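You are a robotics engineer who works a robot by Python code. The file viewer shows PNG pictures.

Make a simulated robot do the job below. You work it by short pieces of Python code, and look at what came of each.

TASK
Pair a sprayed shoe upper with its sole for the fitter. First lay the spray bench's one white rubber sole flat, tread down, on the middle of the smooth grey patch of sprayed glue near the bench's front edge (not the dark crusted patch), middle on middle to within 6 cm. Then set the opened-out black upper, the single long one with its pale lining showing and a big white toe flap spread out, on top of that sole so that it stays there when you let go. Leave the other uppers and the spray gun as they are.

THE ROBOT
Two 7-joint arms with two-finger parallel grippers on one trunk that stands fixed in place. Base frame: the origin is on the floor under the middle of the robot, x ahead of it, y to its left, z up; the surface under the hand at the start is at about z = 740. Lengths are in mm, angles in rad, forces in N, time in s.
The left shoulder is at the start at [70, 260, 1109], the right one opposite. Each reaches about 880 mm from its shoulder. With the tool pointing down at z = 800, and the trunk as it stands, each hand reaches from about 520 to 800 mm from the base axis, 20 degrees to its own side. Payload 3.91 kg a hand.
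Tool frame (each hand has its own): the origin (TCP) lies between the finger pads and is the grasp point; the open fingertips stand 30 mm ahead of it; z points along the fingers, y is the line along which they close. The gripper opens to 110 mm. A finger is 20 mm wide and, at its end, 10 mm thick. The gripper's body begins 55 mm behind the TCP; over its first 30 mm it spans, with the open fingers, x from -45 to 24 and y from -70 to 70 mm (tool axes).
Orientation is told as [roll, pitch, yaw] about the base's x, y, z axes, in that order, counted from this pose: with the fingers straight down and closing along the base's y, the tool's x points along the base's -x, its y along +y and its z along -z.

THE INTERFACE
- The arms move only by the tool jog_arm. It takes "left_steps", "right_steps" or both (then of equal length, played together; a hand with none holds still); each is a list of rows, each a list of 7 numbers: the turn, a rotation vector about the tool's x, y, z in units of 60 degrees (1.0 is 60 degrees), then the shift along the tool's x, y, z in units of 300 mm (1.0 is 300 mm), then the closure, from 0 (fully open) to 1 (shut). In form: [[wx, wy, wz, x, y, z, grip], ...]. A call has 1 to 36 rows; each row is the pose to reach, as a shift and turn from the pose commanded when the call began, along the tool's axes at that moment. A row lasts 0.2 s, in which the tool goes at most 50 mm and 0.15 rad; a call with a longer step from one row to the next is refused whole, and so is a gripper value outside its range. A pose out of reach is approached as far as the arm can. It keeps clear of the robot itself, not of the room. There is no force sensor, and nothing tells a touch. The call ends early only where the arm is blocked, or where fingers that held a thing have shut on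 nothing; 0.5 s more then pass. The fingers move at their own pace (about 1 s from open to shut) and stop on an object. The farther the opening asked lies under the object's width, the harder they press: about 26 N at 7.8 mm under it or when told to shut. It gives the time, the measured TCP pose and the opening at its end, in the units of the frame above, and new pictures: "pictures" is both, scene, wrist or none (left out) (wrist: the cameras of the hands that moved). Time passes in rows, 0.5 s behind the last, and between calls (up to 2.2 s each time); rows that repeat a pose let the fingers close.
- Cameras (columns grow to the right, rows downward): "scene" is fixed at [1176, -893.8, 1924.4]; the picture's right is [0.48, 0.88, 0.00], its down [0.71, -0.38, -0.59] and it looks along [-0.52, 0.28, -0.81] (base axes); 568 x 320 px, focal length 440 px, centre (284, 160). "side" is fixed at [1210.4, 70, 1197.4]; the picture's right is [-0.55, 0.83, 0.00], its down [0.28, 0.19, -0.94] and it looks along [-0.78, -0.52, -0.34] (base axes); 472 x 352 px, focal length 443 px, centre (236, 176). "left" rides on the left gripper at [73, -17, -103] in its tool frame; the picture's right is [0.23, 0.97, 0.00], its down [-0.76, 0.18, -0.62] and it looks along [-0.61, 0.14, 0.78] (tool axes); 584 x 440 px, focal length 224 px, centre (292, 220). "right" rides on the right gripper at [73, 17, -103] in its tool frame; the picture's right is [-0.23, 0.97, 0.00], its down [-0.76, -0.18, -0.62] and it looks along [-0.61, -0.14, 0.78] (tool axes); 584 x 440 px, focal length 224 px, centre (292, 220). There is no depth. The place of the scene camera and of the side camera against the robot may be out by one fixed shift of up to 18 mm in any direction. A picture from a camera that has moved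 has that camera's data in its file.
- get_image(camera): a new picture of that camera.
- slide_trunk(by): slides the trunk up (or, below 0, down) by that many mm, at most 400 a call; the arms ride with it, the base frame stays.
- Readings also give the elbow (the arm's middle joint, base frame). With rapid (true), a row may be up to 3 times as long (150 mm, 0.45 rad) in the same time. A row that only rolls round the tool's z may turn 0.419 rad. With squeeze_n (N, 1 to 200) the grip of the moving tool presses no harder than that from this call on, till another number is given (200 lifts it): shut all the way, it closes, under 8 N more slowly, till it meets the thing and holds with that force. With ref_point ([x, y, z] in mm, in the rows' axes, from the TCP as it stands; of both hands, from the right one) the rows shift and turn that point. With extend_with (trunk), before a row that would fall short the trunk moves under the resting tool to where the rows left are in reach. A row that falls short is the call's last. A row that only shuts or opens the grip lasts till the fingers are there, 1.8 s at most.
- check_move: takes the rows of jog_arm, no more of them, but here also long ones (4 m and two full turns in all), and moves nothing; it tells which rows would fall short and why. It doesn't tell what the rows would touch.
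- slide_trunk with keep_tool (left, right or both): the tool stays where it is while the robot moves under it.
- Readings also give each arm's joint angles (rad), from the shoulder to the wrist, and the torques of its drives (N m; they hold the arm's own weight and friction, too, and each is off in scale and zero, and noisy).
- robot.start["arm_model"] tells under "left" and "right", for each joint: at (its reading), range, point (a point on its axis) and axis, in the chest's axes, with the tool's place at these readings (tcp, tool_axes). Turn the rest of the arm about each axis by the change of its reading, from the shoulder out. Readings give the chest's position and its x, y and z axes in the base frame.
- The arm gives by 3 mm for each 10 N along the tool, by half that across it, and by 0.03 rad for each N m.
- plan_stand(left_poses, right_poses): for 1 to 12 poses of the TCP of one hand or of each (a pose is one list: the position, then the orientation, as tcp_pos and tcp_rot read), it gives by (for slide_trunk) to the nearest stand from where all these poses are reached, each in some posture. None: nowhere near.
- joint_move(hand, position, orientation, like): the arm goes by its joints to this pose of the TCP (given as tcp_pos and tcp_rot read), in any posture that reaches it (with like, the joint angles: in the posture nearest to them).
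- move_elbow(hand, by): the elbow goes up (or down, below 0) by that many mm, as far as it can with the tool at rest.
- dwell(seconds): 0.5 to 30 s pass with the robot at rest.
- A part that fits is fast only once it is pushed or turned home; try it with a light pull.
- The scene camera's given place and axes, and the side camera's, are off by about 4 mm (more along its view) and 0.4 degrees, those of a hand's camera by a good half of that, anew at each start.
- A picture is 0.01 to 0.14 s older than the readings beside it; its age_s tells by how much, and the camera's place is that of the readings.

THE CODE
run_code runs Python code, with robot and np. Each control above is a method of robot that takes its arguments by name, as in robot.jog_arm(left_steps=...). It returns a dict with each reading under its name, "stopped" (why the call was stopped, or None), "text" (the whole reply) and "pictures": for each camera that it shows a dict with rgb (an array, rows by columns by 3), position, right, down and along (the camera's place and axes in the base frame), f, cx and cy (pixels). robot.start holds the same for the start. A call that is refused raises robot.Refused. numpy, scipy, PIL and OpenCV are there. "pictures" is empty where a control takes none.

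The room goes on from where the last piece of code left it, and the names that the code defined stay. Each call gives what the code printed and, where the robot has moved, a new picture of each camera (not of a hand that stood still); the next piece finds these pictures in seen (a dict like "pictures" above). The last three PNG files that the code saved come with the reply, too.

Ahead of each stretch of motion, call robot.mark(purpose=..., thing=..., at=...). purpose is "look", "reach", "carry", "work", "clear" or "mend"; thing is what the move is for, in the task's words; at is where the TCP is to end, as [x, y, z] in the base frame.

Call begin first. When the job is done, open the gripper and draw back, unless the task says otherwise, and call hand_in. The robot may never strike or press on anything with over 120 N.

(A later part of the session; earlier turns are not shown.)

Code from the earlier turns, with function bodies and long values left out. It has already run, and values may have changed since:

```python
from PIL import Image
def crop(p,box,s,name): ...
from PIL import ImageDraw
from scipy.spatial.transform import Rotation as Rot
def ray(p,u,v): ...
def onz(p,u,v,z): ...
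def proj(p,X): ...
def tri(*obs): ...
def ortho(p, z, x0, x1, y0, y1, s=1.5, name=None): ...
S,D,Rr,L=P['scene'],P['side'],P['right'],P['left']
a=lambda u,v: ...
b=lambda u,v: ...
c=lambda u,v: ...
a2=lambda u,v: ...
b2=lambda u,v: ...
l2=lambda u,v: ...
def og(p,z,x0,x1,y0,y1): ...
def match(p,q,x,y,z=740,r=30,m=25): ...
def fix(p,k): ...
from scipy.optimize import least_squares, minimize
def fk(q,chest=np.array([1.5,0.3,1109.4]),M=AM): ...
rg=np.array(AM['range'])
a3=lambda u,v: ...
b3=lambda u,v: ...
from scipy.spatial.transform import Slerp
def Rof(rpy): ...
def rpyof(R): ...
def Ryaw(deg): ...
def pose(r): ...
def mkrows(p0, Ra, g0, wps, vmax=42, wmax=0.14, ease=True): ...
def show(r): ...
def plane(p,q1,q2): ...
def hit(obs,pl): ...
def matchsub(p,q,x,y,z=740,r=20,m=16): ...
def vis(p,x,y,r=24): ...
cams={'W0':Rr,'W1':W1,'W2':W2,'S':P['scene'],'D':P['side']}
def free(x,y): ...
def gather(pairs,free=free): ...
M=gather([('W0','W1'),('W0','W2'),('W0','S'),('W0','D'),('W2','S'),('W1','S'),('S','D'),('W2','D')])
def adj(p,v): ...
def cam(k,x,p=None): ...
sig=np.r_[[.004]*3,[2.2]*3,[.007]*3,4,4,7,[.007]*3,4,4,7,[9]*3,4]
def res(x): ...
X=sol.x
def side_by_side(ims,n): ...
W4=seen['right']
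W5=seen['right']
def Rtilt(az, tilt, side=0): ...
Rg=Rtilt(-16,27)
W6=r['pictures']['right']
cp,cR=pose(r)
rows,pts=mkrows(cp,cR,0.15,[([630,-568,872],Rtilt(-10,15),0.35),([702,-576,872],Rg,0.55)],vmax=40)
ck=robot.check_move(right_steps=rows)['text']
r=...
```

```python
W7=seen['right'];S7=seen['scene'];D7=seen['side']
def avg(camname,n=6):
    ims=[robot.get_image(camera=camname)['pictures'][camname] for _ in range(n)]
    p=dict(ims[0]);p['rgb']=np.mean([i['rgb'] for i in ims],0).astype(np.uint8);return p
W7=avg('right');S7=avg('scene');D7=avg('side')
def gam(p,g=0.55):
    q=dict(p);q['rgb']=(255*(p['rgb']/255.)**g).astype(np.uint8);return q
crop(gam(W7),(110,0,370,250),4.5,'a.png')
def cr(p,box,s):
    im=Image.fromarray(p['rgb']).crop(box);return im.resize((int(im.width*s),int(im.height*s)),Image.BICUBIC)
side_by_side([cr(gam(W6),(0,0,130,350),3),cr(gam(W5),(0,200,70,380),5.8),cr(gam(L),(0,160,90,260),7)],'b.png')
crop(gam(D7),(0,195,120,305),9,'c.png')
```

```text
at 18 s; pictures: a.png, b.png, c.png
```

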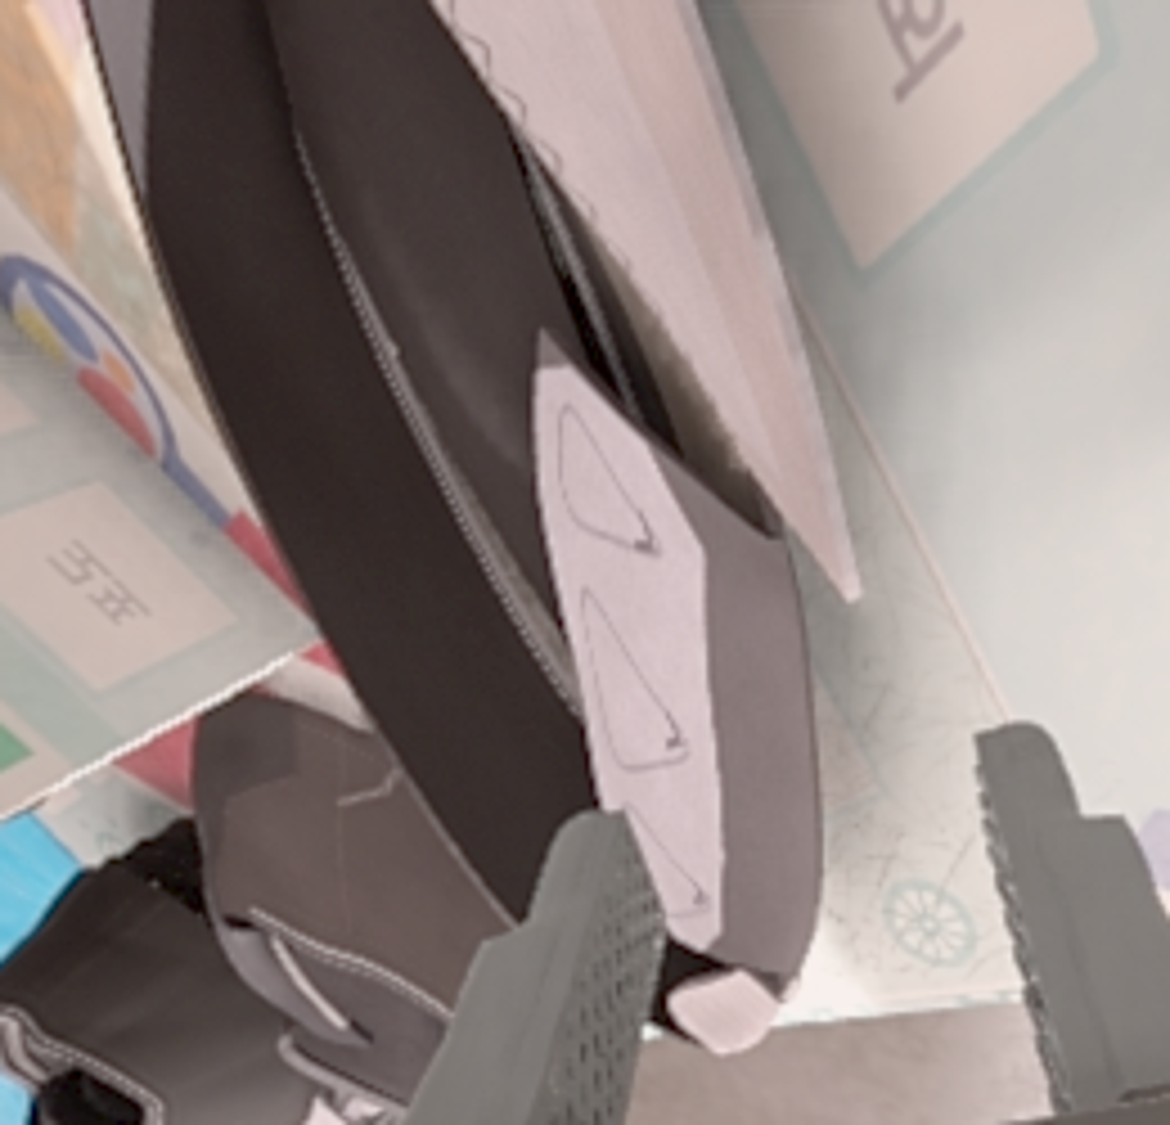

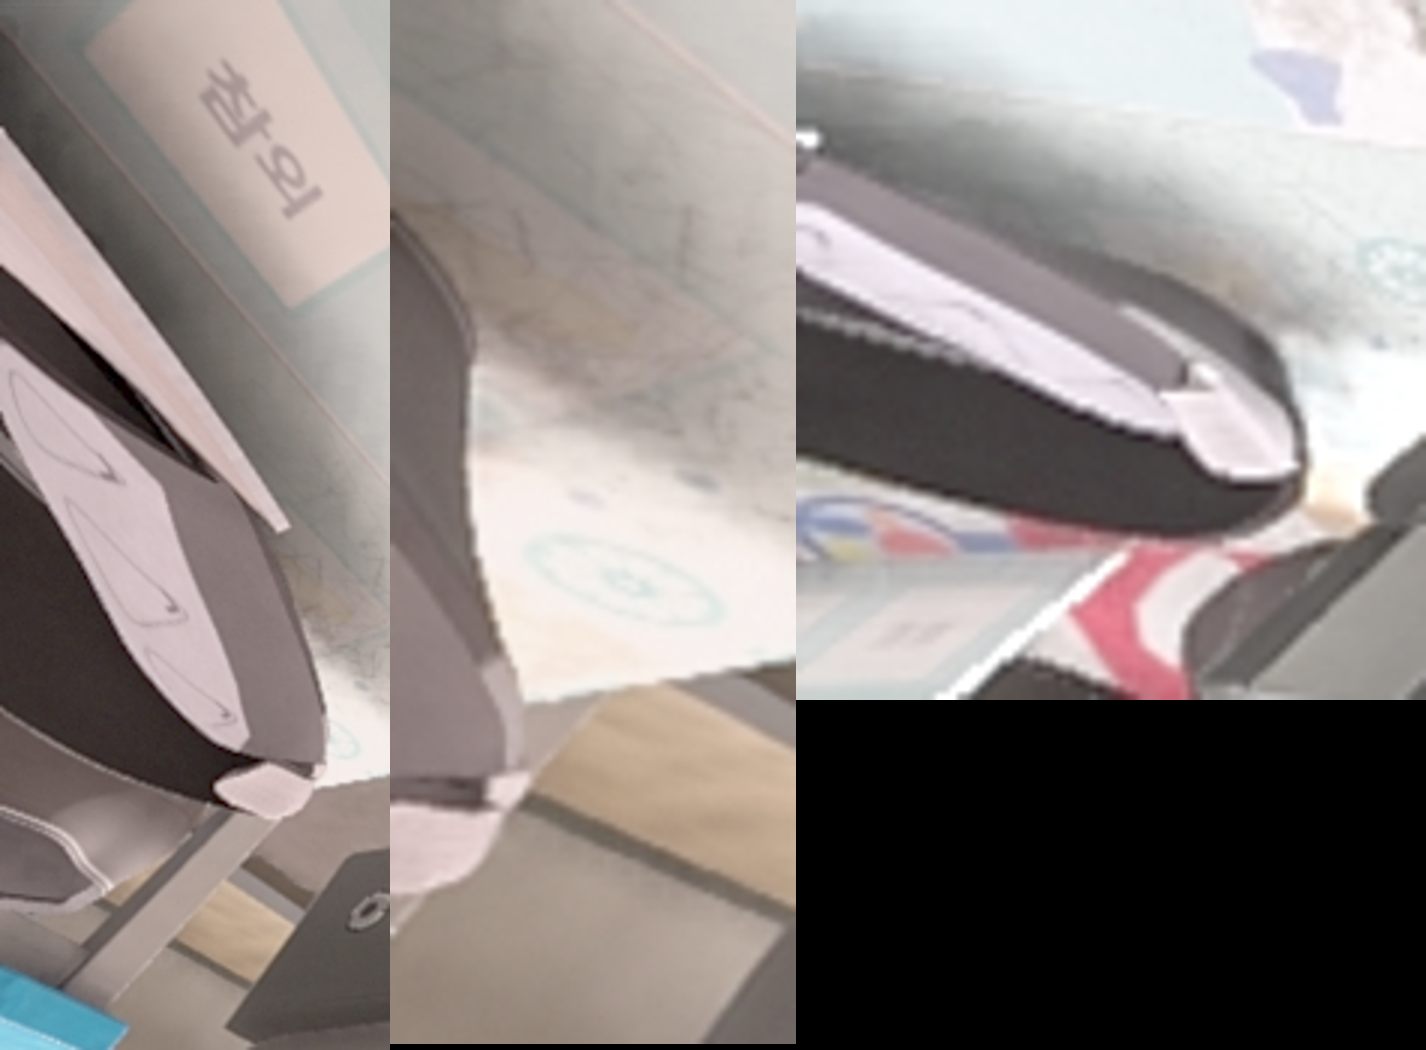

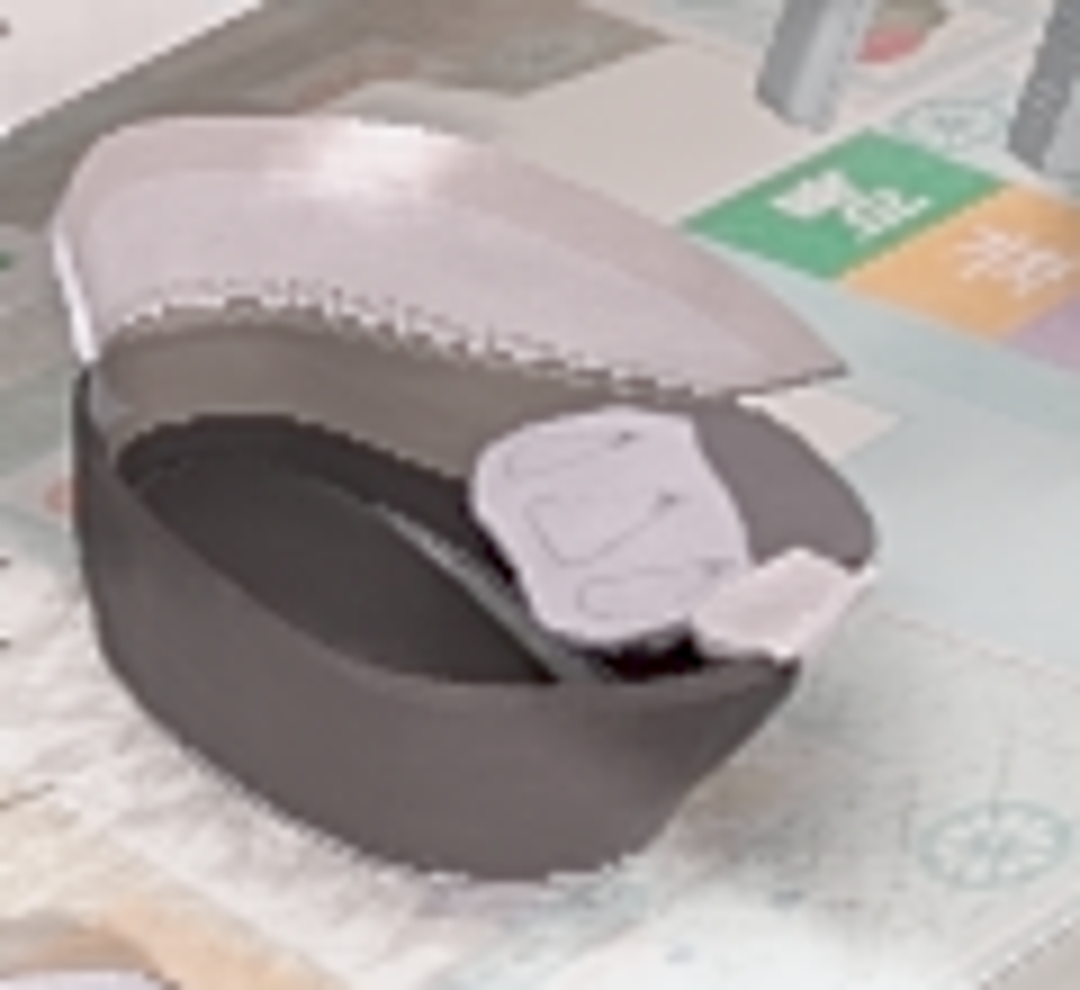

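```python
cams.update({'W4':W4,'W6':W6,'W7':W7})
M2=gather([('W0','W4'),('W4','S')],free=lambda x,y: (y<-925 or (x>480 and y>-780)) and free(x,y))
M3=gather([('W0','W7'),('W7','S'),('W0','W6'),('W6','W7')],free=lambda x,y: 600<x<730 and -720<y<-480)
M=M+M2+M3
sol=least_squares(res,X,loss='soft_l1',x_scale=sig);X=sol.x;print(X.round(4))
Sc,Dc,W7c,W6c,W0c=cam('S',X,S7),cam('D',X,D7),cam('W7',X),cam('W6',X),cam('W0',X)
a3=lambda u,v:(Sc,215+u/9,230+v/9)
b3=lambda u,v:(Dc,u/9,195+v/9)
w7=lambda u,v:(W7c,110+u/4.5,v/4.5)
w6=lambda u,v:(W6c,u/3,v/3)
print('flap tip',tri(a3(755,100),b3(848,372),w7(850,602),w6(280,531)))
print('flap root',tri(a3(712,178),b3(735,396),w7(783,520)))
print('mark1',tri(a3(760,245),b3(630,437),w7(645,545),w6(107,475)),'mark2',tri(a3(898,228),b3(672,498),w7(675,742),w6(173,607)),'mark3',tri(b3(715,567),w7(700,900),w6(226,714)))
print('panel tip',tri(w7(541,330),b3(472,480),a3(665,320)))
print('panel white corner',tri(w7(703,550),w6(165,490),a3(752,208)))
print('panel rim corner',tri(w7(775,540),w6(218,484)))
print('panel end',tri(w7(705,952),w6(238,750),b3(690,625)))
print('label corner',tri(w7(864,270),w6(290,308)))
def curve_tri(fa,qa,fb,qb):
    qb=np.array(qb,float);t=np.linspace(0,len(qb)-1,300)
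    QB=np.stack([np.interp(t,range(len(qb)),qb[:,i]) for i in (0,1)],1)
    for q in qa:
        T=[tri(fa(*q),fb(*w)) for w in QB];k=np.argmin([x[1][0] for x in T]);print('  ',q,T[k],QB[k].round())
print('panel edge');curve_tri(w7,[(534,400),(540,490),(560,610),(582,720),(597,800)],b3,[(472,480),(480,520),(515,560),(530,615),(580,640),(640,635),(690,625)])
print('flap outer');curve_tri(w7,[(820,470),(790,350),(755,230),(715,110),(675,0)],a3,[(755,100),(680,108),(560,143),(400,205),(260,275),(160,360),(100,470)])
print('flap inner');curve_tri(w7,[(720,425),(640,295),(570,195),(500,110),(432,0)],a3,[(712,178),(640,238),(560,305),(470,370),(400,425),(355,480),(345,530)])
print('near rim');curve_tri(w7,[(800,600),(815,700),(822,800),(820,900)],a3,[(712,178),(780,152),(850,135),(960,122),(1070,128)])
print('far rim');curve_tri(w7,[(85,0),(145,210),(210,400),(300,600),(400,765),(510,920)],b3,[(90,370),(115,470),(200,570),(320,660),(450,688),(620,685),(795,665)])
print('far floor',[onz(*w7(*q),742).round() for q in [(268,0),(298,140),(350,290),(420,450),(500,600),(575,705)]])
print('near floor',[onz(*w7(*q),742).round() for q in [(530,170),(580,300),(635,410)]])
side_by_side([ortho(gam(p),788,670,900,-830,-480,2) for p in (Sc,W7c)],'a.png')
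side_by_side([ortho(gam(p),741,670,900,-830,-480,2) for p in (Dc,W7c)],'b.png')
ortho(Sc,764,440,680,-750,-440,3,'c.png')
```

```text
W0 W4 1
W4 S 2
W0 W7 7
W7 S 9
W0 W6 9
W6 W7 3
[-6.30000e-03  1.80000e-03  4.80000e-03  1.27390e+00 -8.02530e+00
  6.08610e+00  6.00000e-04 -1.60000e-03  6.50000e-03 -2.30890e+00
  1.25880e+00 -5.14270e+00  3.10000e-03  1.00000e-04  7.00000e-04
  1.99900e+00  2.36510e+00 -8.65700e+00  1.76948e+01  1.00120e+00
 -5.50900e+00 -1.05616e+01]
flap tip (array([ 730.3, -598.2,  781.3]), [2.1, 1.0, 0.6, 1.4])
flap root (array([ 742.7, -619.4,  772.8]), [3.6, 1.6, 4.7])
mark1 (array([ 771.1, -622.1,  776.2]), [0.2, 1.5, 0.9, 0.7]) mark2 (array([ 788.5, -583.7,  780.8]), [0.7, 1.0, 0.8, 0.7]) mark3 (array([ 806.4, -545.4,  785. ]), [0.4, 0.2, 0.2])
panel tip (array([ 779. , -661.2,  762.1]), [3.5, 6.0, 7.0])
panel white corner (array([ 759.1, -616.6,  776.4]), [0.4, 1.8, 1.5])
panel rim corner (array([ 743.6, -612.3,  775.6]), [0.3, 0.3])
panel end (array([ 821.1, -529.5,  783.6]), [2.5, 0.7, 2.7])
label corner (array([ 728.6, -643.9,  729. ]), [0.2, 0.2])
panel edge
   (534, 400) (array([ 788.8, -655.1,  763.4]), [1.1, 1.1]) [472. 480.]
   (540, 490) (array([ 796. , -641.5,  769.4]), [0.0, 0.0]) [473. 484.]
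   (560, 610) (array([ 808.1, -619.2,  771.5]), [0.0, 0.0]) [486. 527.]
   (582, 720) (array([ 817.5, -595.6,  775.7]), [0.0, 0.0]) [515. 560.]
   (597, 800) (array([ 828.6, -575.8,  776.6]), [0.0, 0.0]) [528. 608.]
flap outer
   (820, 470) (array([ 723.2, -620.1,  784.2]), [0.1, 0.1]) [690. 107.]
   (790, 350) (array([ 719.1, -637.3,  784.1]), [0.2, 0.2]) [636. 121.]
   (755, 230) (array([ 716. , -653.3,  784.2]), [0.1, 0.1]) [586. 136.]
   (715, 110) (array([ 713.9, -667.5,  784.6]), [0.0, 0.0]) [543. 150.]
   (675, 0) (array([ 712.7, -679.5,  784.9]), [0.2, 0.2]) [508. 163.]
flap inner
   (720, 425) (array([ 745.3, -633.9,  772.5]), [0.1, 0.1]) [686. 200.]
   (640, 295) (array([ 749.9, -657.9,  769.9]), [0.0, 0.0]) [625. 250.]
   (570, 195) (array([ 753.9, -675.9,  769.3]), [0.1, 0.1]) [580. 288.]
   (500, 110) (array([ 757.3, -690.3,  771.3]), [0.1, 0.1]) [545. 316.]
   (432, 0) (array([ 759.7, -707. ,  770.4]), [0.1, 0.1]) [500. 348.]
near rim
   (800, 600) (array([ 745.9, -600.5,  773.8]), [0.1, 0.1]) [779. 152.]
   (815, 700) (array([ 752. , -581.4,  776.5]), [0.0, 0.0]) [842. 137.]
   (822, 800) (array([ 761. , -560.6,  779. ]), [0.1, 0.1]) [914. 127.]
   (820, 900) (array([ 774.2, -537. ,  781.6]), [0.0, 0.0]) [1001.  124.]
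far rim
   (85, 0) (array([ 821. , -742.8,  778.8]), [0.2, 0.2]) [ 90. 370.]
   (145, 210) (array([ 833.6, -716.9,  784.8]), [0.0, 0.0]) [ 97. 398.]
   (210, 400) (array([ 847.4, -688.4,  788.7]), [0.1, 0.1]) [108. 442.]
   (300, 600) (array([ 861.5, -649. ,  791. ]), [0.1, 0.1]) [151. 512.]
   (400, 765) (array([ 870.9, -605.8,  790.4]), [0.1, 0.1]) [235. 596.]
   (510, 920) (array([ 872.8, -555.2,  791.2]), [0.0, 0.0]) [381. 673.]
far floor [array([ 817., -740.,  742.]), array([ 831., -723.,  742.]), array([ 842., -698.,  742.]), array([ 851., -665.,  742.]), array([ 857., -626.,  742.]), array([ 854., -593.,  742.])]
near floor [array([ 780., -690.,  742.]), array([ 784., -668.,  742.]), array([ 785., -646.,  742.])]
at 18 s; pictures: a.png, b.png, c.png
```

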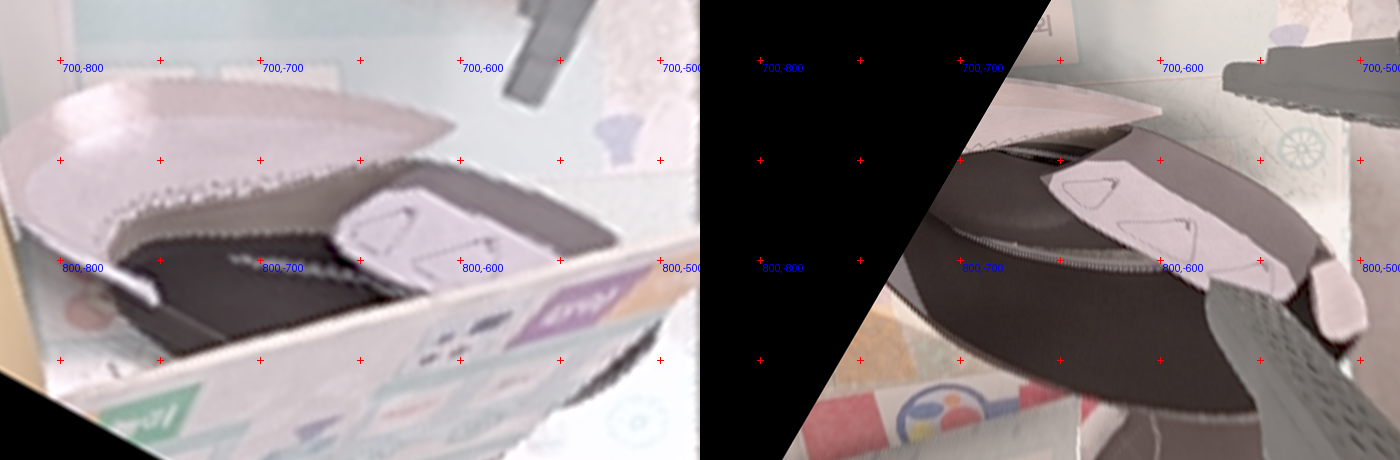

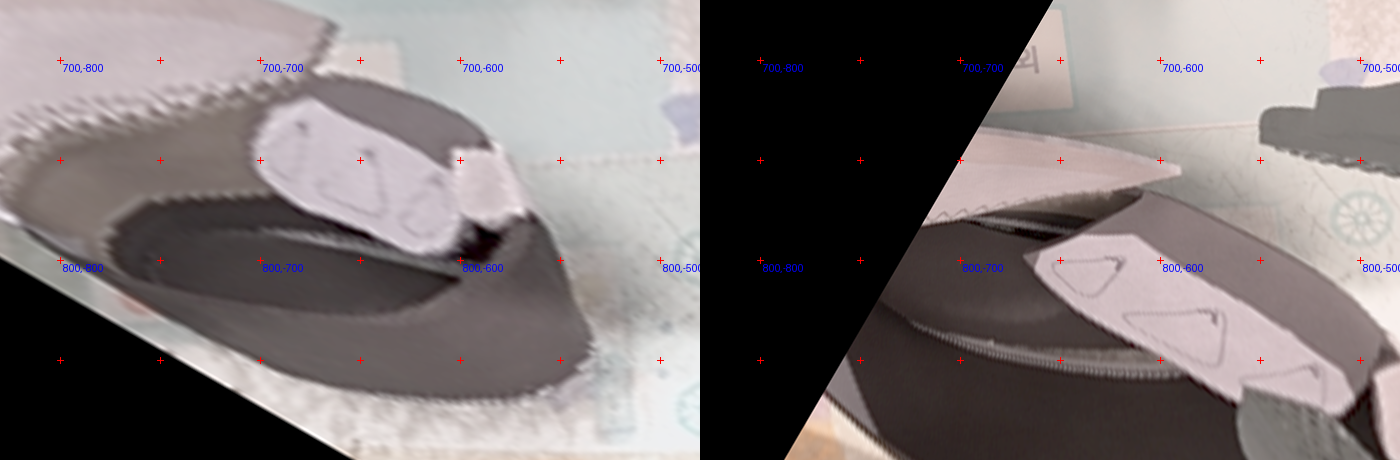

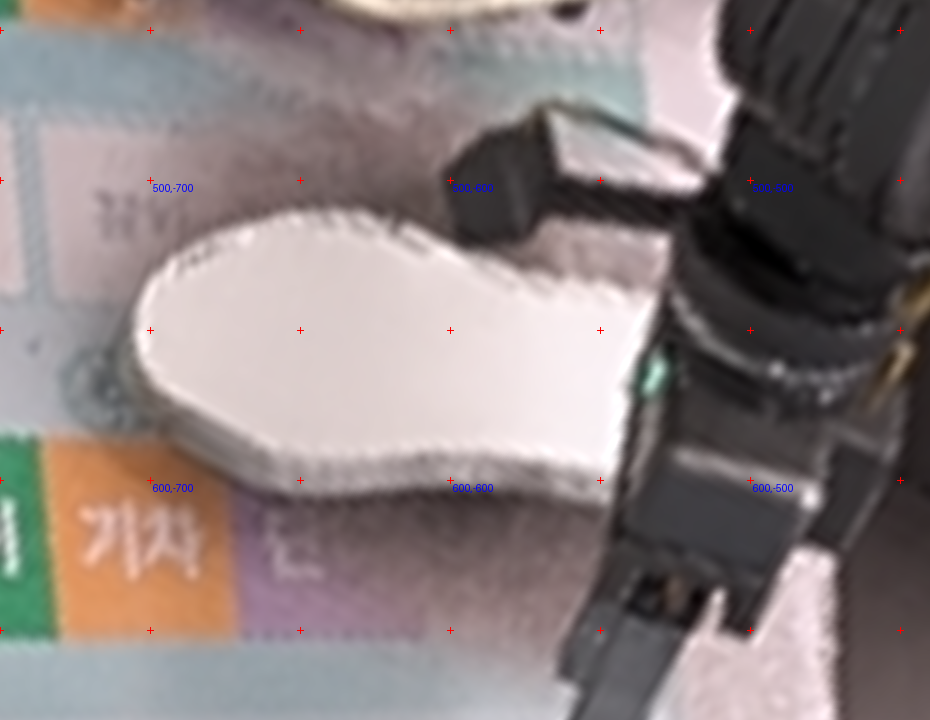

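```python
WK=['W0','W1','W2','W4','W6','W7']
def cam(k,x,p=None):
    p=cams[k] if p is None else p
    if k[0]=='W':
        q=adj(p,x[0:6])
        if k in WK: i=22+6*WK.index(k);q=adj(q,x[i:i+6])
        return q
    q=adj(p,x[6:12] if k=='S' else x[12:18]);q['position']=q['position']+x[18:21];return q
sig2=np.r_[sig,([.003]*3+[0.8]*3)*len(WK)]
G={}
for A,B,u,v in M:G.setdefault((A,B),[]).append(np.r_[u,v])
G={k:np.array(v) for k,v in G.items()}
def onzv(p,uv,z):
    d=p['along']+np.outer((uv[:,0]-p['cx'])/p['f'],p['right'])+np.outer((uv[:,1]-p['cy'])/p['f'],p['down'])
    return p['position']+d*((z-p['position'][2])/d[:,2:3])
def res(x):
    C={k:cam(k,x) for k in cams};z=740+x[21];out=[]
    for (A,B),m in G.items():
        e=(onzv(C[A],m[:,:2],z)-onzv(C[B],m[:,2:],z))[:,:2].ravel()
        out.append(e/(1+e*e/2)**.25*min(1,(10/len(m))**.5))
    return np.r_[np.concatenate(out),x/sig2]
sol=least_squares(res,np.zeros(len(sig2)),x_scale=sig2);X=sol.x;print(X[:22].round(4))
Sc,Dc,W7c,W6c,W0c=cam('S',X,S7),cam('D',X,D7),cam('W7',X),cam('W6',X),cam('W0',X)
cp,cR=pose(r);op=r['right_opening']
def drawfing(p,box,s,cp,cR,op,g=True):
    im=cr(gam(p) if g else p,box,s);d=ImageDraw.Draw(im)
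    for sy in(-1,1):
        Q=[(10,0,30),(-10,0,30),(-10,10,30),(10,10,30),(10,0,30),(10,0,-30),(-10,0,-30),(-10,0,30)]
        uv=(proj(p,[cp+cR@np.array([x,sy*(op/2+y),z]) for x,y,z in Q])-box[:2])*s
        d.line([tuple(w) for w in uv],fill=(255,0,0))
    return im
drawfing(cam('W',X,W7),(190,140,410,270),5,cp,cR,op).save('a.png')
side_by_side([drawfing(Dc,(70,150,150,225),8,cp,cR,op),drawfing(Sc,(270,180,340,255),8,cp,cR,op)],'b.png')
print('flap tip',tri(a3(755,100),b3(848,372),w7(850,602),w6(280,531)))
print('mark2',tri(a3(898,228),b3(672,498),w7(675,742),w6(173,607)))
print('panel rim corner',tri(w7(775,540),w6(218,484)))
print('panel edge');curve_tri(w7,[(534,400),(540,490),(560,610),(582,720),(597,800)],b3,[(472,480),(480,520),(515,560),(530,615),(580,640),(640,635),(690,625)])
curve_tri(w7,[(540,490),(560,610),(582,720),(597,800)],w6,[(0,400),(30,480),(70,560),(120,650),(170,715),(238,750)])
print('flap outer');curve_tri(w7,[(820,470),(790,350),(755,230),(715,110),(675,0)],a3,[(755,100),(680,108),(560,143),(400,205),(260,275),(160,360),(100,470)])
print('flap inner');curve_tri(w7,[(720,425),(640,295),(570,195),(500,110),(432,0)],a3,[(712,178),(640,238),(560,305),(470,370),(400,425),(355,480),(345,530)])
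print('near rim');curve_tri(w7,[(800,600),(815,700),(822,800),(820,900)],a3,[(712,178),(780,152),(850,135),(960,122),(1070,128)])
print('far rim');curve_tri(w7,[(85,0),(145,210),(210,400),(300,600),(400,765),(510,920)],b3,[(90,370),(115,470),(200,570),(320,660),(450,688),(620,685),(795,665)])
print('far floor',[onz(*w7(*q),742).round() for q in [(268,0),(298,140),(350,290),(420,450),(500,600),(575,705)]])
print('near floor',[onz(*w7(*q),742).round() for q in [(530,170),(580,300),(635,410)]])
```

```text
[-8.0000e-04 -4.0000e-04  1.8000e-03  1.4230e+00 -5.5760e-01  8.4420e-01
 -2.8000e-03 -3.0000e-04  3.4000e-03 -2.9490e-01 -3.6020e-01 -7.9390e-01
  3.5000e-03 -3.2000e-03  8.0000e-04 -7.2900e-01  8.2590e-01 -4.5552e+00
  7.8036e+00  6.4410e-01  7.6540e-01  1.9547e+00]
flap tip (array([ 726.1, -597.1,  792.9]), [2.2, 0.7, 1.0, 1.1])
mark2 (array([ 783.5, -582.7,  792.2]), [0.8, 0.5, 0.2, 1.0])
panel rim corner (array([ 738.4, -610.8,  788. ]), [0.2, 0.2])
panel edge
   (534, 400) (array([ 784.1, -652.9,  775.2]), [0.4, 0.4]) [472. 480.]
   (540, 490) (array([ 791.9, -639.2,  779.7]), [0.0, 0.0]) [475. 493.]
   (560, 610) (array([ 803. , -617.1,  782.4]), [0.0, 0.0]) [491. 532.]
   (582, 720) (array([ 812.8, -593.8,  786.1]), [0.0, 0.0]) [517. 568.]
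   (597, 800) (array([ 823.5, -574.3,  787. ]), [0.0, 0.0]) [531. 615.]
   (540, 490) (array([ 792.1, -639.2,  779.4]), [0.0, 0.0]) [  9. 424.]
   (560, 610) (array([ 798.6, -617.4,  786.7]), [0.0, 0.0]) [ 46. 512.]
   (582, 720) (array([ 807.8, -594.7,  790.6]), [0.0, 0.0]) [ 87. 591.]
   (597, 800) (array([ 817.8, -576. ,  791.8]), [0.1, 0.1]) [118. 646.]
flap outer
   (820, 470) (array([ 719.3, -617.8,  795. ]), [0.0, 0.0]) [693. 107.]
   (790, 350) (array([ 715.1, -634.9,  795. ]), [0.0, 0.0]) [639. 120.]
   (755, 230) (array([ 712.2, -650.3,  795.2]), [0.0, 0.0]) [591. 134.]
   (715, 110) (array([ 710. , -664.6,  795.5]), [0.2, 0.2]) [546. 148.]
   (675, 0) (array([ 708.9, -676.5,  795.7]), [0.1, 0.1]) [511. 162.]
flap inner
   (720, 425) (array([ 740.8, -631.4,  783.9]), [0.1, 0.1]) [689. 197.]
   (640, 295) (array([ 745.4, -655.1,  781.3]), [0.0, 0.0]) [628. 248.]
   (570, 195) (array([ 749.3, -672.5,  781. ]), [0.1, 0.1]) [585. 284.]
   (500, 110) (array([ 752.8, -687. ,  782.5]), [0.1, 0.1]) [549. 313.]
   (432, 0) (array([ 755.3, -703.6,  781.6]), [0.1, 0.1]) [503. 346.]
near rim
   (800, 600) (array([ 741.7, -598.5,  784.8]), [0.0, 0.0]) [782. 151.]
   (815, 700) (array([ 747.5, -579.9,  787.5]), [0.1, 0.1]) [843. 137.]
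   (822, 800) (array([ 756.3, -559.6,  790.1]), [0.1, 0.1]) [914. 127.]
   (820, 900) (array([ 769.1, -536.5,  792.7]), [0.0, 0.0]) [999. 124.]
far rim
   (85, 0) (array([ 816.4, -739.6,  789.8]), [0.1, 0.1]) [ 91. 374.]
   (145, 210) (array([ 828.9, -713.8,  795.4]), [0.1, 0.1]) [ 99. 404.]
   (210, 400) (array([ 842.6, -685.5,  799. ]), [0.0, 0.0]) [110. 450.]
   (300, 600) (array([ 855.9, -646.7,  801.7]), [0.1, 0.1]) [155. 516.]
   (400, 765) (array([ 864.7, -604. ,  801.2]), [0.1, 0.1]) [239. 599.]
   (510, 920) (array([ 866.1, -554.5,  802.2]), [0.1, 0.1]) [387. 674.]
far floor [array([ 823., -743.,  742.]), array([ 837., -725.,  742.]), array([ 849., -699.,  742.]), array([ 858., -665.,  742.]), array([ 864., -624.,  742.]), array([ 861., -590.,  742.])]
near floor [array([ 784., -690.,  742.]), array([ 788., -667.,  742.]), array([ 789., -644.,  742.])]
at 18 s; pictures: a.png, b.png
```

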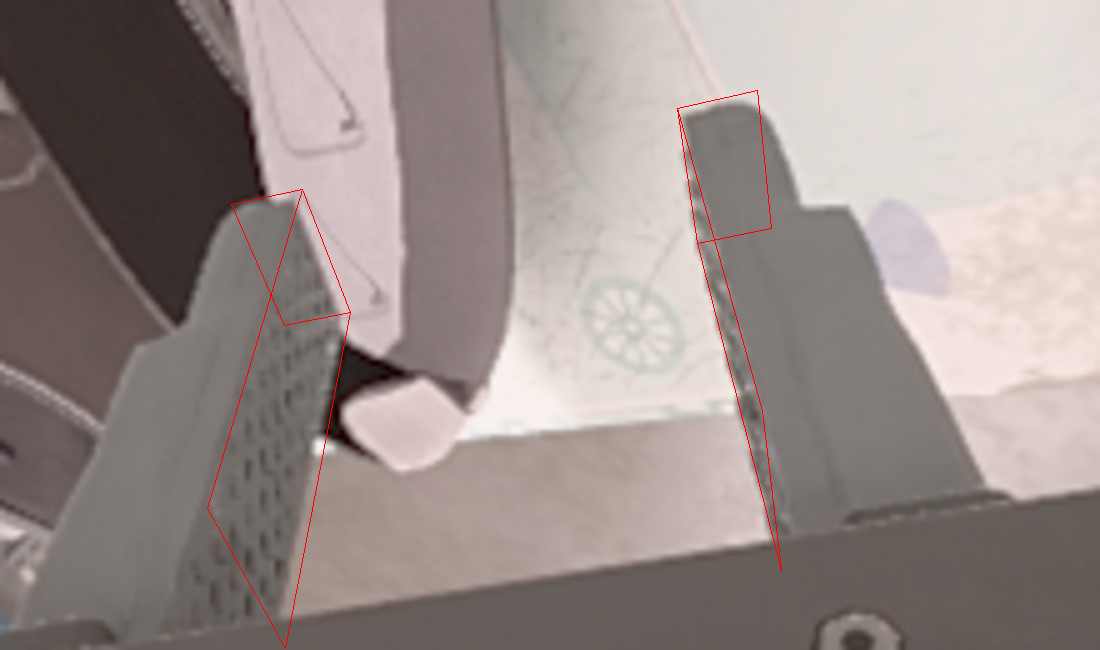

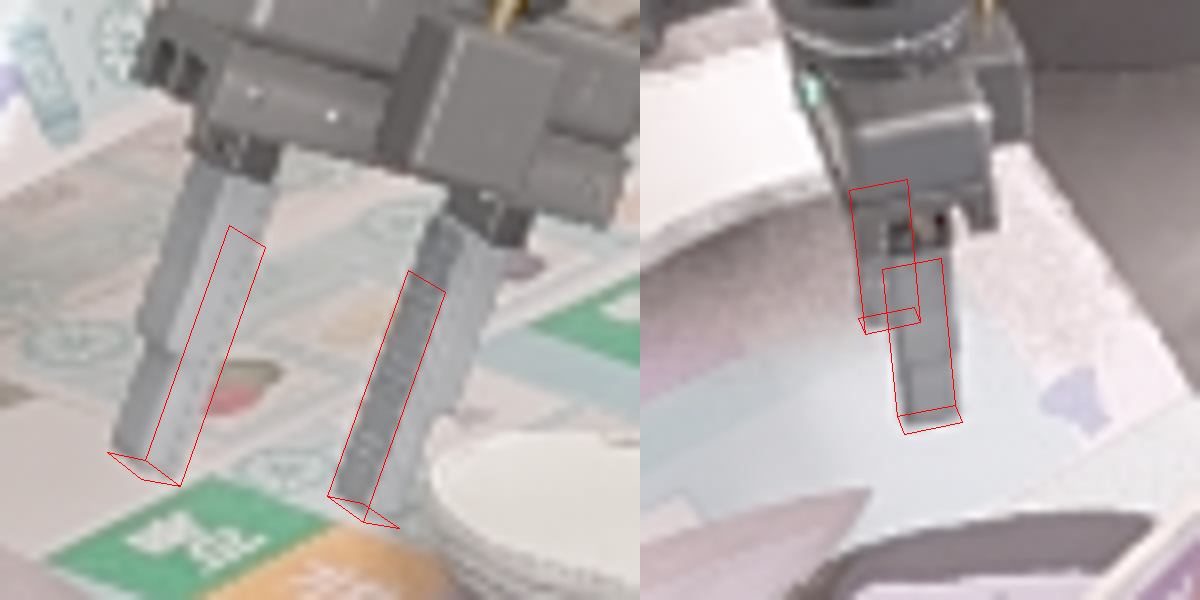

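```python
W5c=cam('W',X,W5)
print('near bottom',[onz(W5c,(u-390)/5.8,200+v/5.8,742).round() for u,v in [(392,208),(430,245),(460,295),(474,345)]])
print('near bottom L',[onz(L,(u-796)/7,160+v/7,742).round() for u,v in [(1060,262),(1130,272),(1200,288),(1260,325)]])
def grasp(tilt,d,az=-20,shift=-3):
    R=Rtilt(az,tilt);Mid=np.array([777.2,-591.3,787.3])-shift*R[:,0]
    return Mid+R[:,2]*(31.5*np.sin(np.radians(tilt))+d-30),R
for tilt in (29,30,31,32,33,35):
    g,Rg=grasp(tilt,9)
    rows,pts=mkrows(cp,cR,0.55,[(g-Rg[:,2]*60,Rg,0.33),(g,Rg,0.42)],vmax=30)
    print(tilt,g.round(1),'low corner',(g+Rg@[0,41,30]).round(1),robot.check_move(right_steps=rows)['text'])
```

```text
near bottom [array([ 798., -576.,  742.]), array([ 801., -569.,  742.]), array([ 807., -560.,  742.]), array([ 816., -551.,  742.])]
near bottom L [array([ 795., -601.,  742.]), array([ 795., -579.,  742.]), array([ 797., -559.,  742.]), array([ 809., -545.,  742.])]
29 [ 773.6 -593.2  792.3] low corner [ 753.5 -585.9  746.2] right hand would fall short: row 3, 4, 5 (row 3: joint 1, 2 at its end (1 is at the shoulder); short by 30.0 mm and 0.017 rad; another posture of the arm reaches the last pose; with extend_with the robot looks for a place from which the rows are in reach)
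30 [ 773.7 -593.2  791.8] low corner [ 754.4 -586.2  745.4] right hand would fall short: row 3, 4, 5 (row 3: joint 1, 2 at its end (1 is at the shoulder); short by 26.0 mm and 0.017 rad; another posture of the arm reaches the last pose; with extend_with the robot looks for a place from which the rows are in reach)
31 [ 773.9 -593.3  791.4] low corner [ 755.4 -586.5  744.6] right hand would fall short: row 3, 4, 5 (row 3: joint 1, 2 at its end (1 is at the shoulder); short by 20.0 mm and 0.017 rad; another posture of the arm reaches the last pose; with extend_with the robot looks for a place from which the rows are in reach)
32 [ 774.  -593.3  791. ] low corner [ 756.3 -586.9  743.8] right hand would fall short: row 3, 4, 5 (row 3: joint 1, 2 at its end (1 is at the shoulder); short by 14.0 mm and 0.017 rad; another posture of the arm reaches the last pose; with extend_with the robot looks for a place from which the rows are in reach)
33 [ 774.2 -593.4  790.5] low corner [ 757.2 -587.2  743. ] right hand would fall short: row 3, 4, 5 (row 3: joint 1, 2 at its end (1 is at the shoulder); short by 8.0 mm and 0.0 rad; another posture of the arm reaches the last pose; with extend_with the robot looks for a place from which the rows are in reach)
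35 [ 774.6 -593.5  789.7] low corner [ 759.2 -587.9  741.6] right hand would fall short: row 4, 5 (row 4: joint 1, 2 at its end (1 is at the shoulder); short by 27.0 mm and 0.0 rad; another posture of the arm reaches the last pose; with extend_with the robot looks for a place from which the rows are in reach)
at 18 s; pictures: scene, side
```

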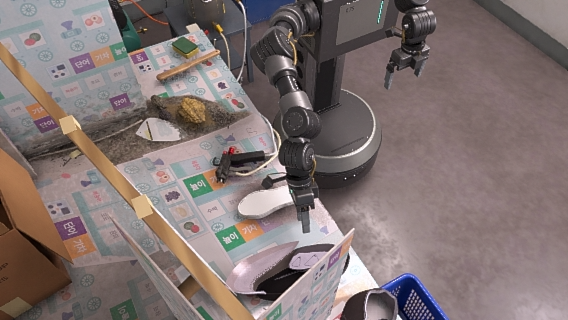

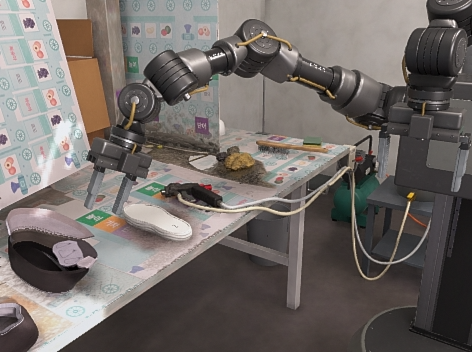

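```python
L7=avg('left')
side_by_side([ortho(gam(p),742,680,880,-660,-450,2.2) for p in (L7,W5c,Dc)],'a.png')
side_by_side([cr(gam(L7),(0,190,70,300),8),cr(gam(W5),(0,220,60,360),6.3)],'b.png')
def grasp(tilt,d,az=-25,Mid=(785.5,-573,789.7)):
    R=Rtilt(az,tilt)
    return np.array(Mid)+R[:,2]*(32*np.sin(np.radians(tilt))+d-30),R
for tilt in (40,43,46):
    g,Rg=grasp(tilt,9)
    ps=[[*map(float,p),*map(float,rpyof(Rg))] for p in (g,g+[0,0,60],g+[-260,65,24])]
    print(tilt,g.round(1),(g-190*Rg[:,2]).round(),robot.plan_stand(right_poses=ps)['text'])
def ik(p,R,q0,cz,m=0.03):
    ch=np.array([0.6,-1,cz])
    def f(q):
        t,Rt,_=fk(q,ch);return np.r_[t-p,300*Rot.from_matrix(R.T@Rt).as_rotvec(),0.5*(q-q0)]
    s=least_squares(f,np.clip(q0,rg[:,0]+m+1e-3,rg[:,1]-m-1e-3),bounds=(rg[:,0]+m,rg[:,1]-m));return s.x,np.linalg.norm(s.fun[:6])
g,Rg=grasp(43,9)
for cz in (900,870,840,810):
    q=np.array(r['right_joint angles'])
    for p in (g-60*Rg[:,2],g,g+[-20,5,60],g+[-130,30,60],g+[-260,65,24]):
        q,e=ik(p,Rg,q,cz);print(cz,q.round(2),round(e,1))
```

```text
40 [ 785.2 -572.9  790. ] [ 675. -521.  936.] by: None
43 [ 786.  -573.2  789.1] [ 669. -518.  928.] by: 0.0
46 [ 786.8 -573.6  788.3] [ 663. -516.  920.] by: 0.0
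900 [-0.97  2.54  0.51  1.05 -0.69  0.16  1.  ] 0.0
900 [-1.12  2.54  0.57  0.89 -0.61  0.17  0.95] 14.9
900 [-1.08  2.54  0.77  0.81 -0.84  0.17  0.77] 0.0
900 [-0.8   2.26  0.76  1.5  -1.   -0.15  0.97] 0.0
900 [-0.59  2.03  0.71  2.1  -1.22 -0.36  1.27] 0.0
870 [-0.95  2.54  0.59  0.99 -0.78  0.18  0.92] 0.0
870 [-1.12  2.54  0.69  0.82 -0.72  0.18  0.83] 12.6
870 [-1.12  2.54  1.04  0.66 -1.02  0.08  0.54] 1.6
870 [-0.91  2.21  1.09  1.43 -1.21 -0.21  0.86] 0.0
870 [-0.75  1.97  1.07  2.06 -1.44 -0.32  1.24] 0.0
840 [-0.96  2.54  0.72  0.9  -0.9   0.18  0.8 ] 0.0
840 [-1.12  2.54  0.83  0.74 -0.84  0.16  0.71] 13.5
840 [-1.12  2.54  1.22  0.59 -1.12 -0.02  0.41] 8.3
840 [-0.96  2.22  1.28  1.35 -1.34 -0.24  0.78] 0.0
840 [-0.64  2.01  1.01  2.03 -1.44 -0.25  1.23] 0.0
810 [-1.04  2.54  1.1   0.69 -1.13  0.04  0.52] 0.0
810 [-1.12  2.54  0.98  0.67 -0.95  0.11  0.58] 17.4
810 [-1.12  2.54  1.42  0.53 -1.19 -0.15  0.29] 16.4
810 [-0.98  2.25  1.43  1.26 -1.44 -0.27  0.71] 0.0
810 [-0.54  2.06  0.95  1.99 -1.44 -0.18  1.21] 0.0
at 18 s; pictures: scene, side, a.png, b.png
```

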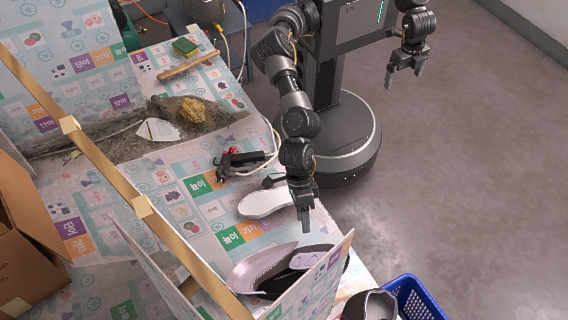

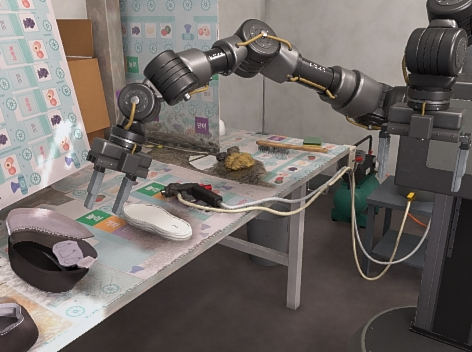

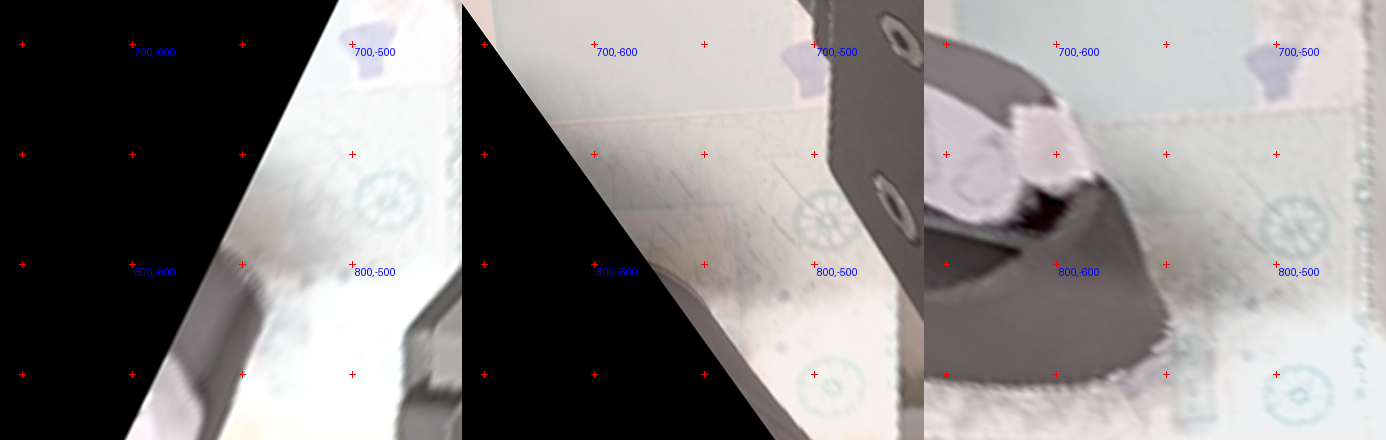

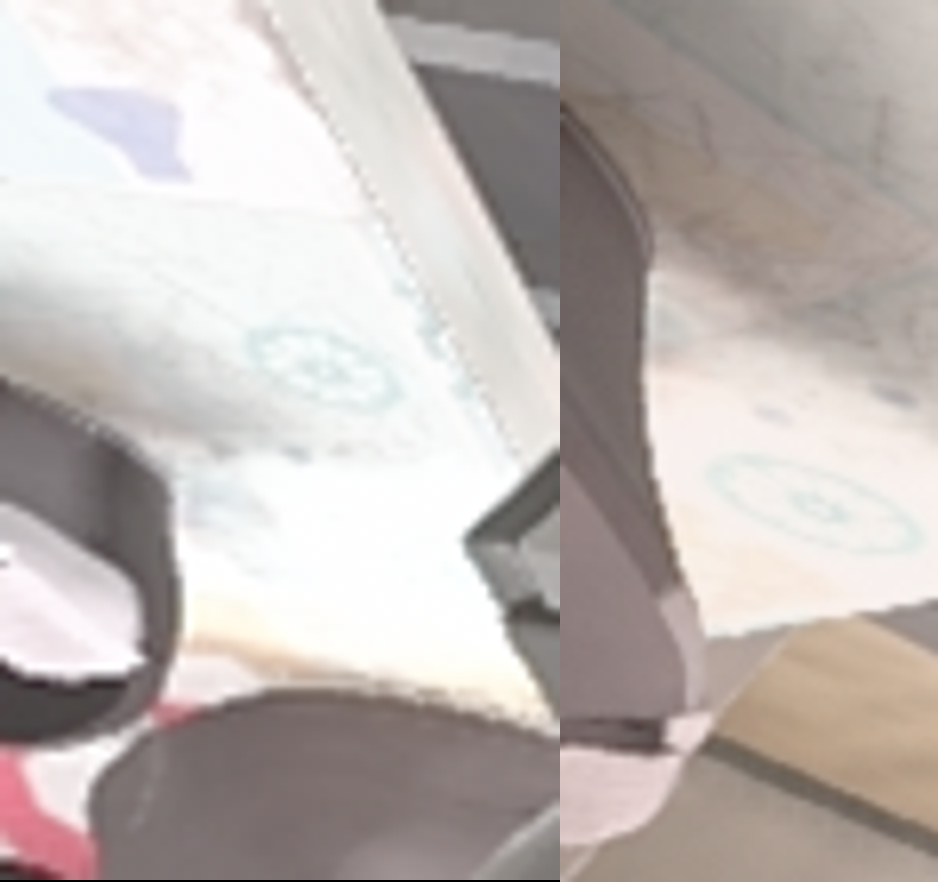

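```python
def fgrasp(slope=33,psi=20,deep=18,az=11,J=(750,-675,781),below=5):
    Rp=Rtilt(az,90-slope);R=Rp@Rot.from_euler('y',psi,degrees=True).as_matrix()
    tip=np.array(J)+Rp[:,2]*deep+Rp[:,1]*below+Rp[:,0]*5
    return tip-30*R[:,2],R
for psi in (10,15,20,25):
  g,Rg=fgrasp(psi=psi);print(psi,g.round(1),'rail',(g+Rg@[-15,70,-55]).round(),'wrist',(g-190*Rg[:,2]).round())
  for cz in (900,870,840):
    q=np.array(r['right_joint angles']);out=[]
    for p in (g-70*Rg[:,2],g,g+[-20,5,60],g+[-130,30,60],g+[-257,65,24],g+[-257,65,24]-70*Rg[:,2]):
        q,e=ik(p,Rg,q,cz,m=0.05);out.append((q.round(2),round(e,1)))
    print('  ',cz,[float(o[1]) for o in out],out[1][0],out[4][0],out[5][0])
# rail size
for uv in [(70+137/8,150+72/8),(70+165/8,150+85/8),(70+610/8,150+225/8)]:
    o,d=ray(Dc,*uv);o=cR.T@(o-cp);d=cR.T@d;print('rail in tool',[(o+d*(x-o[0])/d[0]).round() for x in (-20,-15,15,20)])
Wn=cam('W',X,W7)
for uv in [(108,290),(468,229)]:
    o,d=ray(Wn,*uv);o=cR.T@(o-cp);d=cR.T@d;print('rail wrist',(o+d*(-55-o[2])/d[2]).round())
W1c,W4c=cam('W1',X),cam('W4',X)
side_by_side([ortho(p,760,290,450,-740,-470,1.8) for p in (W1c,Dc,Sc)],'a.png')
print('handle',tri((W1c,220,56),(Dc,997/4.5,130+305/4.5)),tri((W1c,220,68),(W4c,25,215)))
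```

```text
10 [ 737.8 -677.2  783.1] rail [ 653. -669.  752.] wrist [ 577. -675.  885.]
   900 [0.0, 5.2, 0.0, 0.0, 0.0, 0.0] [-1.1   2.31  0.11  0.86  0.28  0.32  0.76] [-0.09  2.29 -0.79  1.99  0.39 -0.09  0.39] [ 0.1   2.41 -1.    2.1   0.45 -0.    0.36]
   870 [0.0, 0.0, 0.0, 0.0, 0.0, 0.0] [-1.1   2.24  0.46  0.84 -0.03  0.4   0.47] [ 0.26  2.13 -0.67  1.99 -0.07 -0.03  0.33] [ 0.45  2.29 -0.86  2.09 -0.03  0.07  0.34]
   840 [0.0, 0.0, 0.0, 0.0, 0.0, 0.0] [-1.05  2.25  0.48  0.82 -0.11  0.44  0.44] [ 0.35  2.12 -0.61  1.97 -0.21  0.02  0.34] [ 0.55  2.27 -0.77  2.06 -0.2   0.12  0.36]
15 [ 737.8 -674.6  782.8] rail [ 654. -662.  751.] wrist [ 577. -656.  883.]
   900 [0.0, 0.0, 0.0, 0.0, 0.0, 0.0] [-1.1   2.26  0.36  0.94  0.01  0.22  0.54] [ 0.12  2.15 -0.69  2.05  0.06 -0.22  0.33] [ 0.32  2.31 -0.9   2.18  0.11 -0.15  0.33]
   870 [0.0, 0.0, 0.0, 0.0, 0.0, 0.0] [-1.05  2.24  0.44  0.94 -0.1   0.25  0.46] [ 0.26  2.13 -0.64  2.05 -0.13 -0.17  0.35] [ 0.46  2.29 -0.81  2.17 -0.1  -0.09  0.37]
   840 [0.0, 0.0, 0.0, 0.0, 0.0, 0.0] [-1.    2.26  0.43  0.92 -0.14  0.29  0.46] [ 0.32  2.14 -0.58  2.03 -0.24 -0.11  0.38] [ 0.52  2.29 -0.73  2.14 -0.23 -0.02  0.41]
20 [ 737.9 -672.   782.4] rail [ 656. -654.  749.] wrist [ 579. -637.  880.]
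   900 [0.0, 0.0, 0.0, 0.0, 0.0, 0.0] [-1.08  2.25  0.4   1.01 -0.08  0.08  0.5 ] [ 0.14  2.12 -0.64  2.1  -0.06 -0.36  0.35] [ 0.34  2.29 -0.84  2.25 -0.01 -0.31  0.36]
   870 [0.0, 0.0, 0.0, 0.0, 0.0, 0.0] [-1.02  2.26  0.39  1.01 -0.13  0.11  0.5 ] [ 0.22  2.14 -0.59  2.1  -0.17 -0.31  0.39] [ 0.42  2.3  -0.76  2.24 -0.15 -0.25  0.42]
   840 [0.0, 0.0, 0.0, 0.0, 0.0, 0.0] [-0.96  2.28  0.38  1.   -0.17  0.15  0.5 ] [ 0.28  2.15 -0.53  2.08 -0.28 -0.25  0.43] [ 0.49  2.3  -0.68  2.21 -0.28 -0.17  0.47]
25 [ 738.3 -669.5  781.8] rail [ 658. -648.  747.] wrist [ 581. -618.  876.]
   900 [0.0, 0.0, 0.0, 0.0, 0.0, 0.0] [-1.06  2.29  0.36  1.07 -0.12 -0.05  0.55] [ 0.09  2.13 -0.58  2.15 -0.11 -0.5   0.4 ] [ 0.29  2.28 -0.76  2.32 -0.07 -0.48  0.42]
   870 [0.0, 0.0, 0.0, 0.0, 0.0, 0.0] [-0.99  2.29  0.35  1.07 -0.17 -0.01  0.55] [ 0.16  2.15 -0.53  2.14 -0.23 -0.44  0.45] [ 0.37  2.3  -0.69  2.3  -0.22 -0.4   0.49]
   840 [0.0, 0.0, 0.0, 0.0, 0.0, 0.0] [-0.94  2.31  0.35  1.06 -0.21  0.03  0.54] [ 0.23  2.17 -0.47  2.13 -0.34 -0.38  0.49] [ 0.43  2.31 -0.61  2.28 -0.35 -0.32  0.55]
rail in tool [array([-20., -74., -63.]), array([-15., -72., -62.]), array([ 15., -57., -59.]), array([ 20., -55., -58.])]
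rail in tool [array([-20., -67., -62.]), array([-15., -64., -61.]), array([ 15., -50., -58.]), array([ 20., -47., -57.])]
rail in tool [array([-20.,  56., -58.]), array([-15.,  59., -57.]), array([ 15.,  79., -54.]), array([ 20.,  82., -53.])]
rail wrist [ 19. -63. -55.]
rail wrist [ 21.  56. -55.]
handle (array([ 376.7, -532.7,  767.7]), [3.8, 3.8]) (array([ 390.6, -533.9,  765.9]), [6.0, 6.0])
at 18 s; pictures: a.png
```

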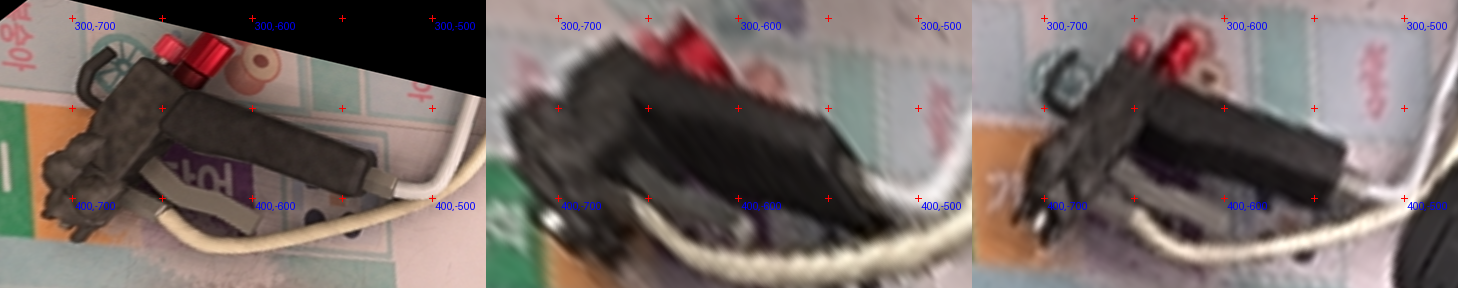

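```python
g,Rg=fgrasp(psi=16)
robot.mark(purpose='reach',thing='opened-out black upper',at=[float(v) for v in g.round()])
r=robot.slide_trunk(by=-100,keep_tool='right');show(r)
cp,cR=pose(r)
pre=g-72*Rg[:,2]
mid=Slerp([0,1],Rot.from_matrix([cR,Rg]))(0.7).as_matrix()
wp=[([674,-640,850],mid,0.6),(pre,Rg,0.62)]
rows,pts=mkrows(cp,cR,0.55,wp+[(g,Rg,0.7)],vmax=30,wmax=0.12)
ck=robot.check_move(right_steps=rows)['text'];print(len(rows),ck)
if 'every row' in ck and not r['stopped']:
    rows,pts=mkrows(cp,cR,0.55,wp,vmax=30,wmax=0.12)
    print([(p+R@[0,32,30]).round() for p,R in pts])
    r=robot.jog_arm(right_steps=rows);show(r)
```

```text
stopped None
time_s 19.4
right_tcp_pos [701.4, -575.3, 871.5]
right_tcp_rot [-0.468, -0.002, 1.291]
right_opening 49.5
right_joint angles [-0.939, 2.562, 0.449, 0.812, -0.859, 0.648, 0.675]
right_joint torques [17.42, 8.16, 3.45, -4.74, 0.97, -0.07, -0.11]
right_elbow [346.4, -458.6, 1081.2]
chest position [0.8, -0.6, 911.3]
9 every row is in reach
[array([ 683., -580.,  829.]), array([ 677., -598.,  825.]), array([ 673., -616.,  819.]), array([ 673., -633.,  812.]), array([ 676., -649.,  803.]), array([ 682., -665.,  787.]), array([ 685., -672.,  778.])]
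stopped None
time_s 21.3
right_tcp_pos [678.2, -666.9, 821.6]
right_tcp_rot [-1.014, 0.149, 1.53]
right_opening 43.2
right_joint angles [-0.848, 2.051, 0.469, 1.271, -0.253, 0.054, 0.291]
right_joint torques [12.99, 12.3, 7.96, -2.4, 2.38, -0.23, -0.07]
right_elbow [229.5, -591.0, 1016.0]
chest position [0.7, -0.6, 911.6]
at 21 s; pictures: scene, right, left, side
```

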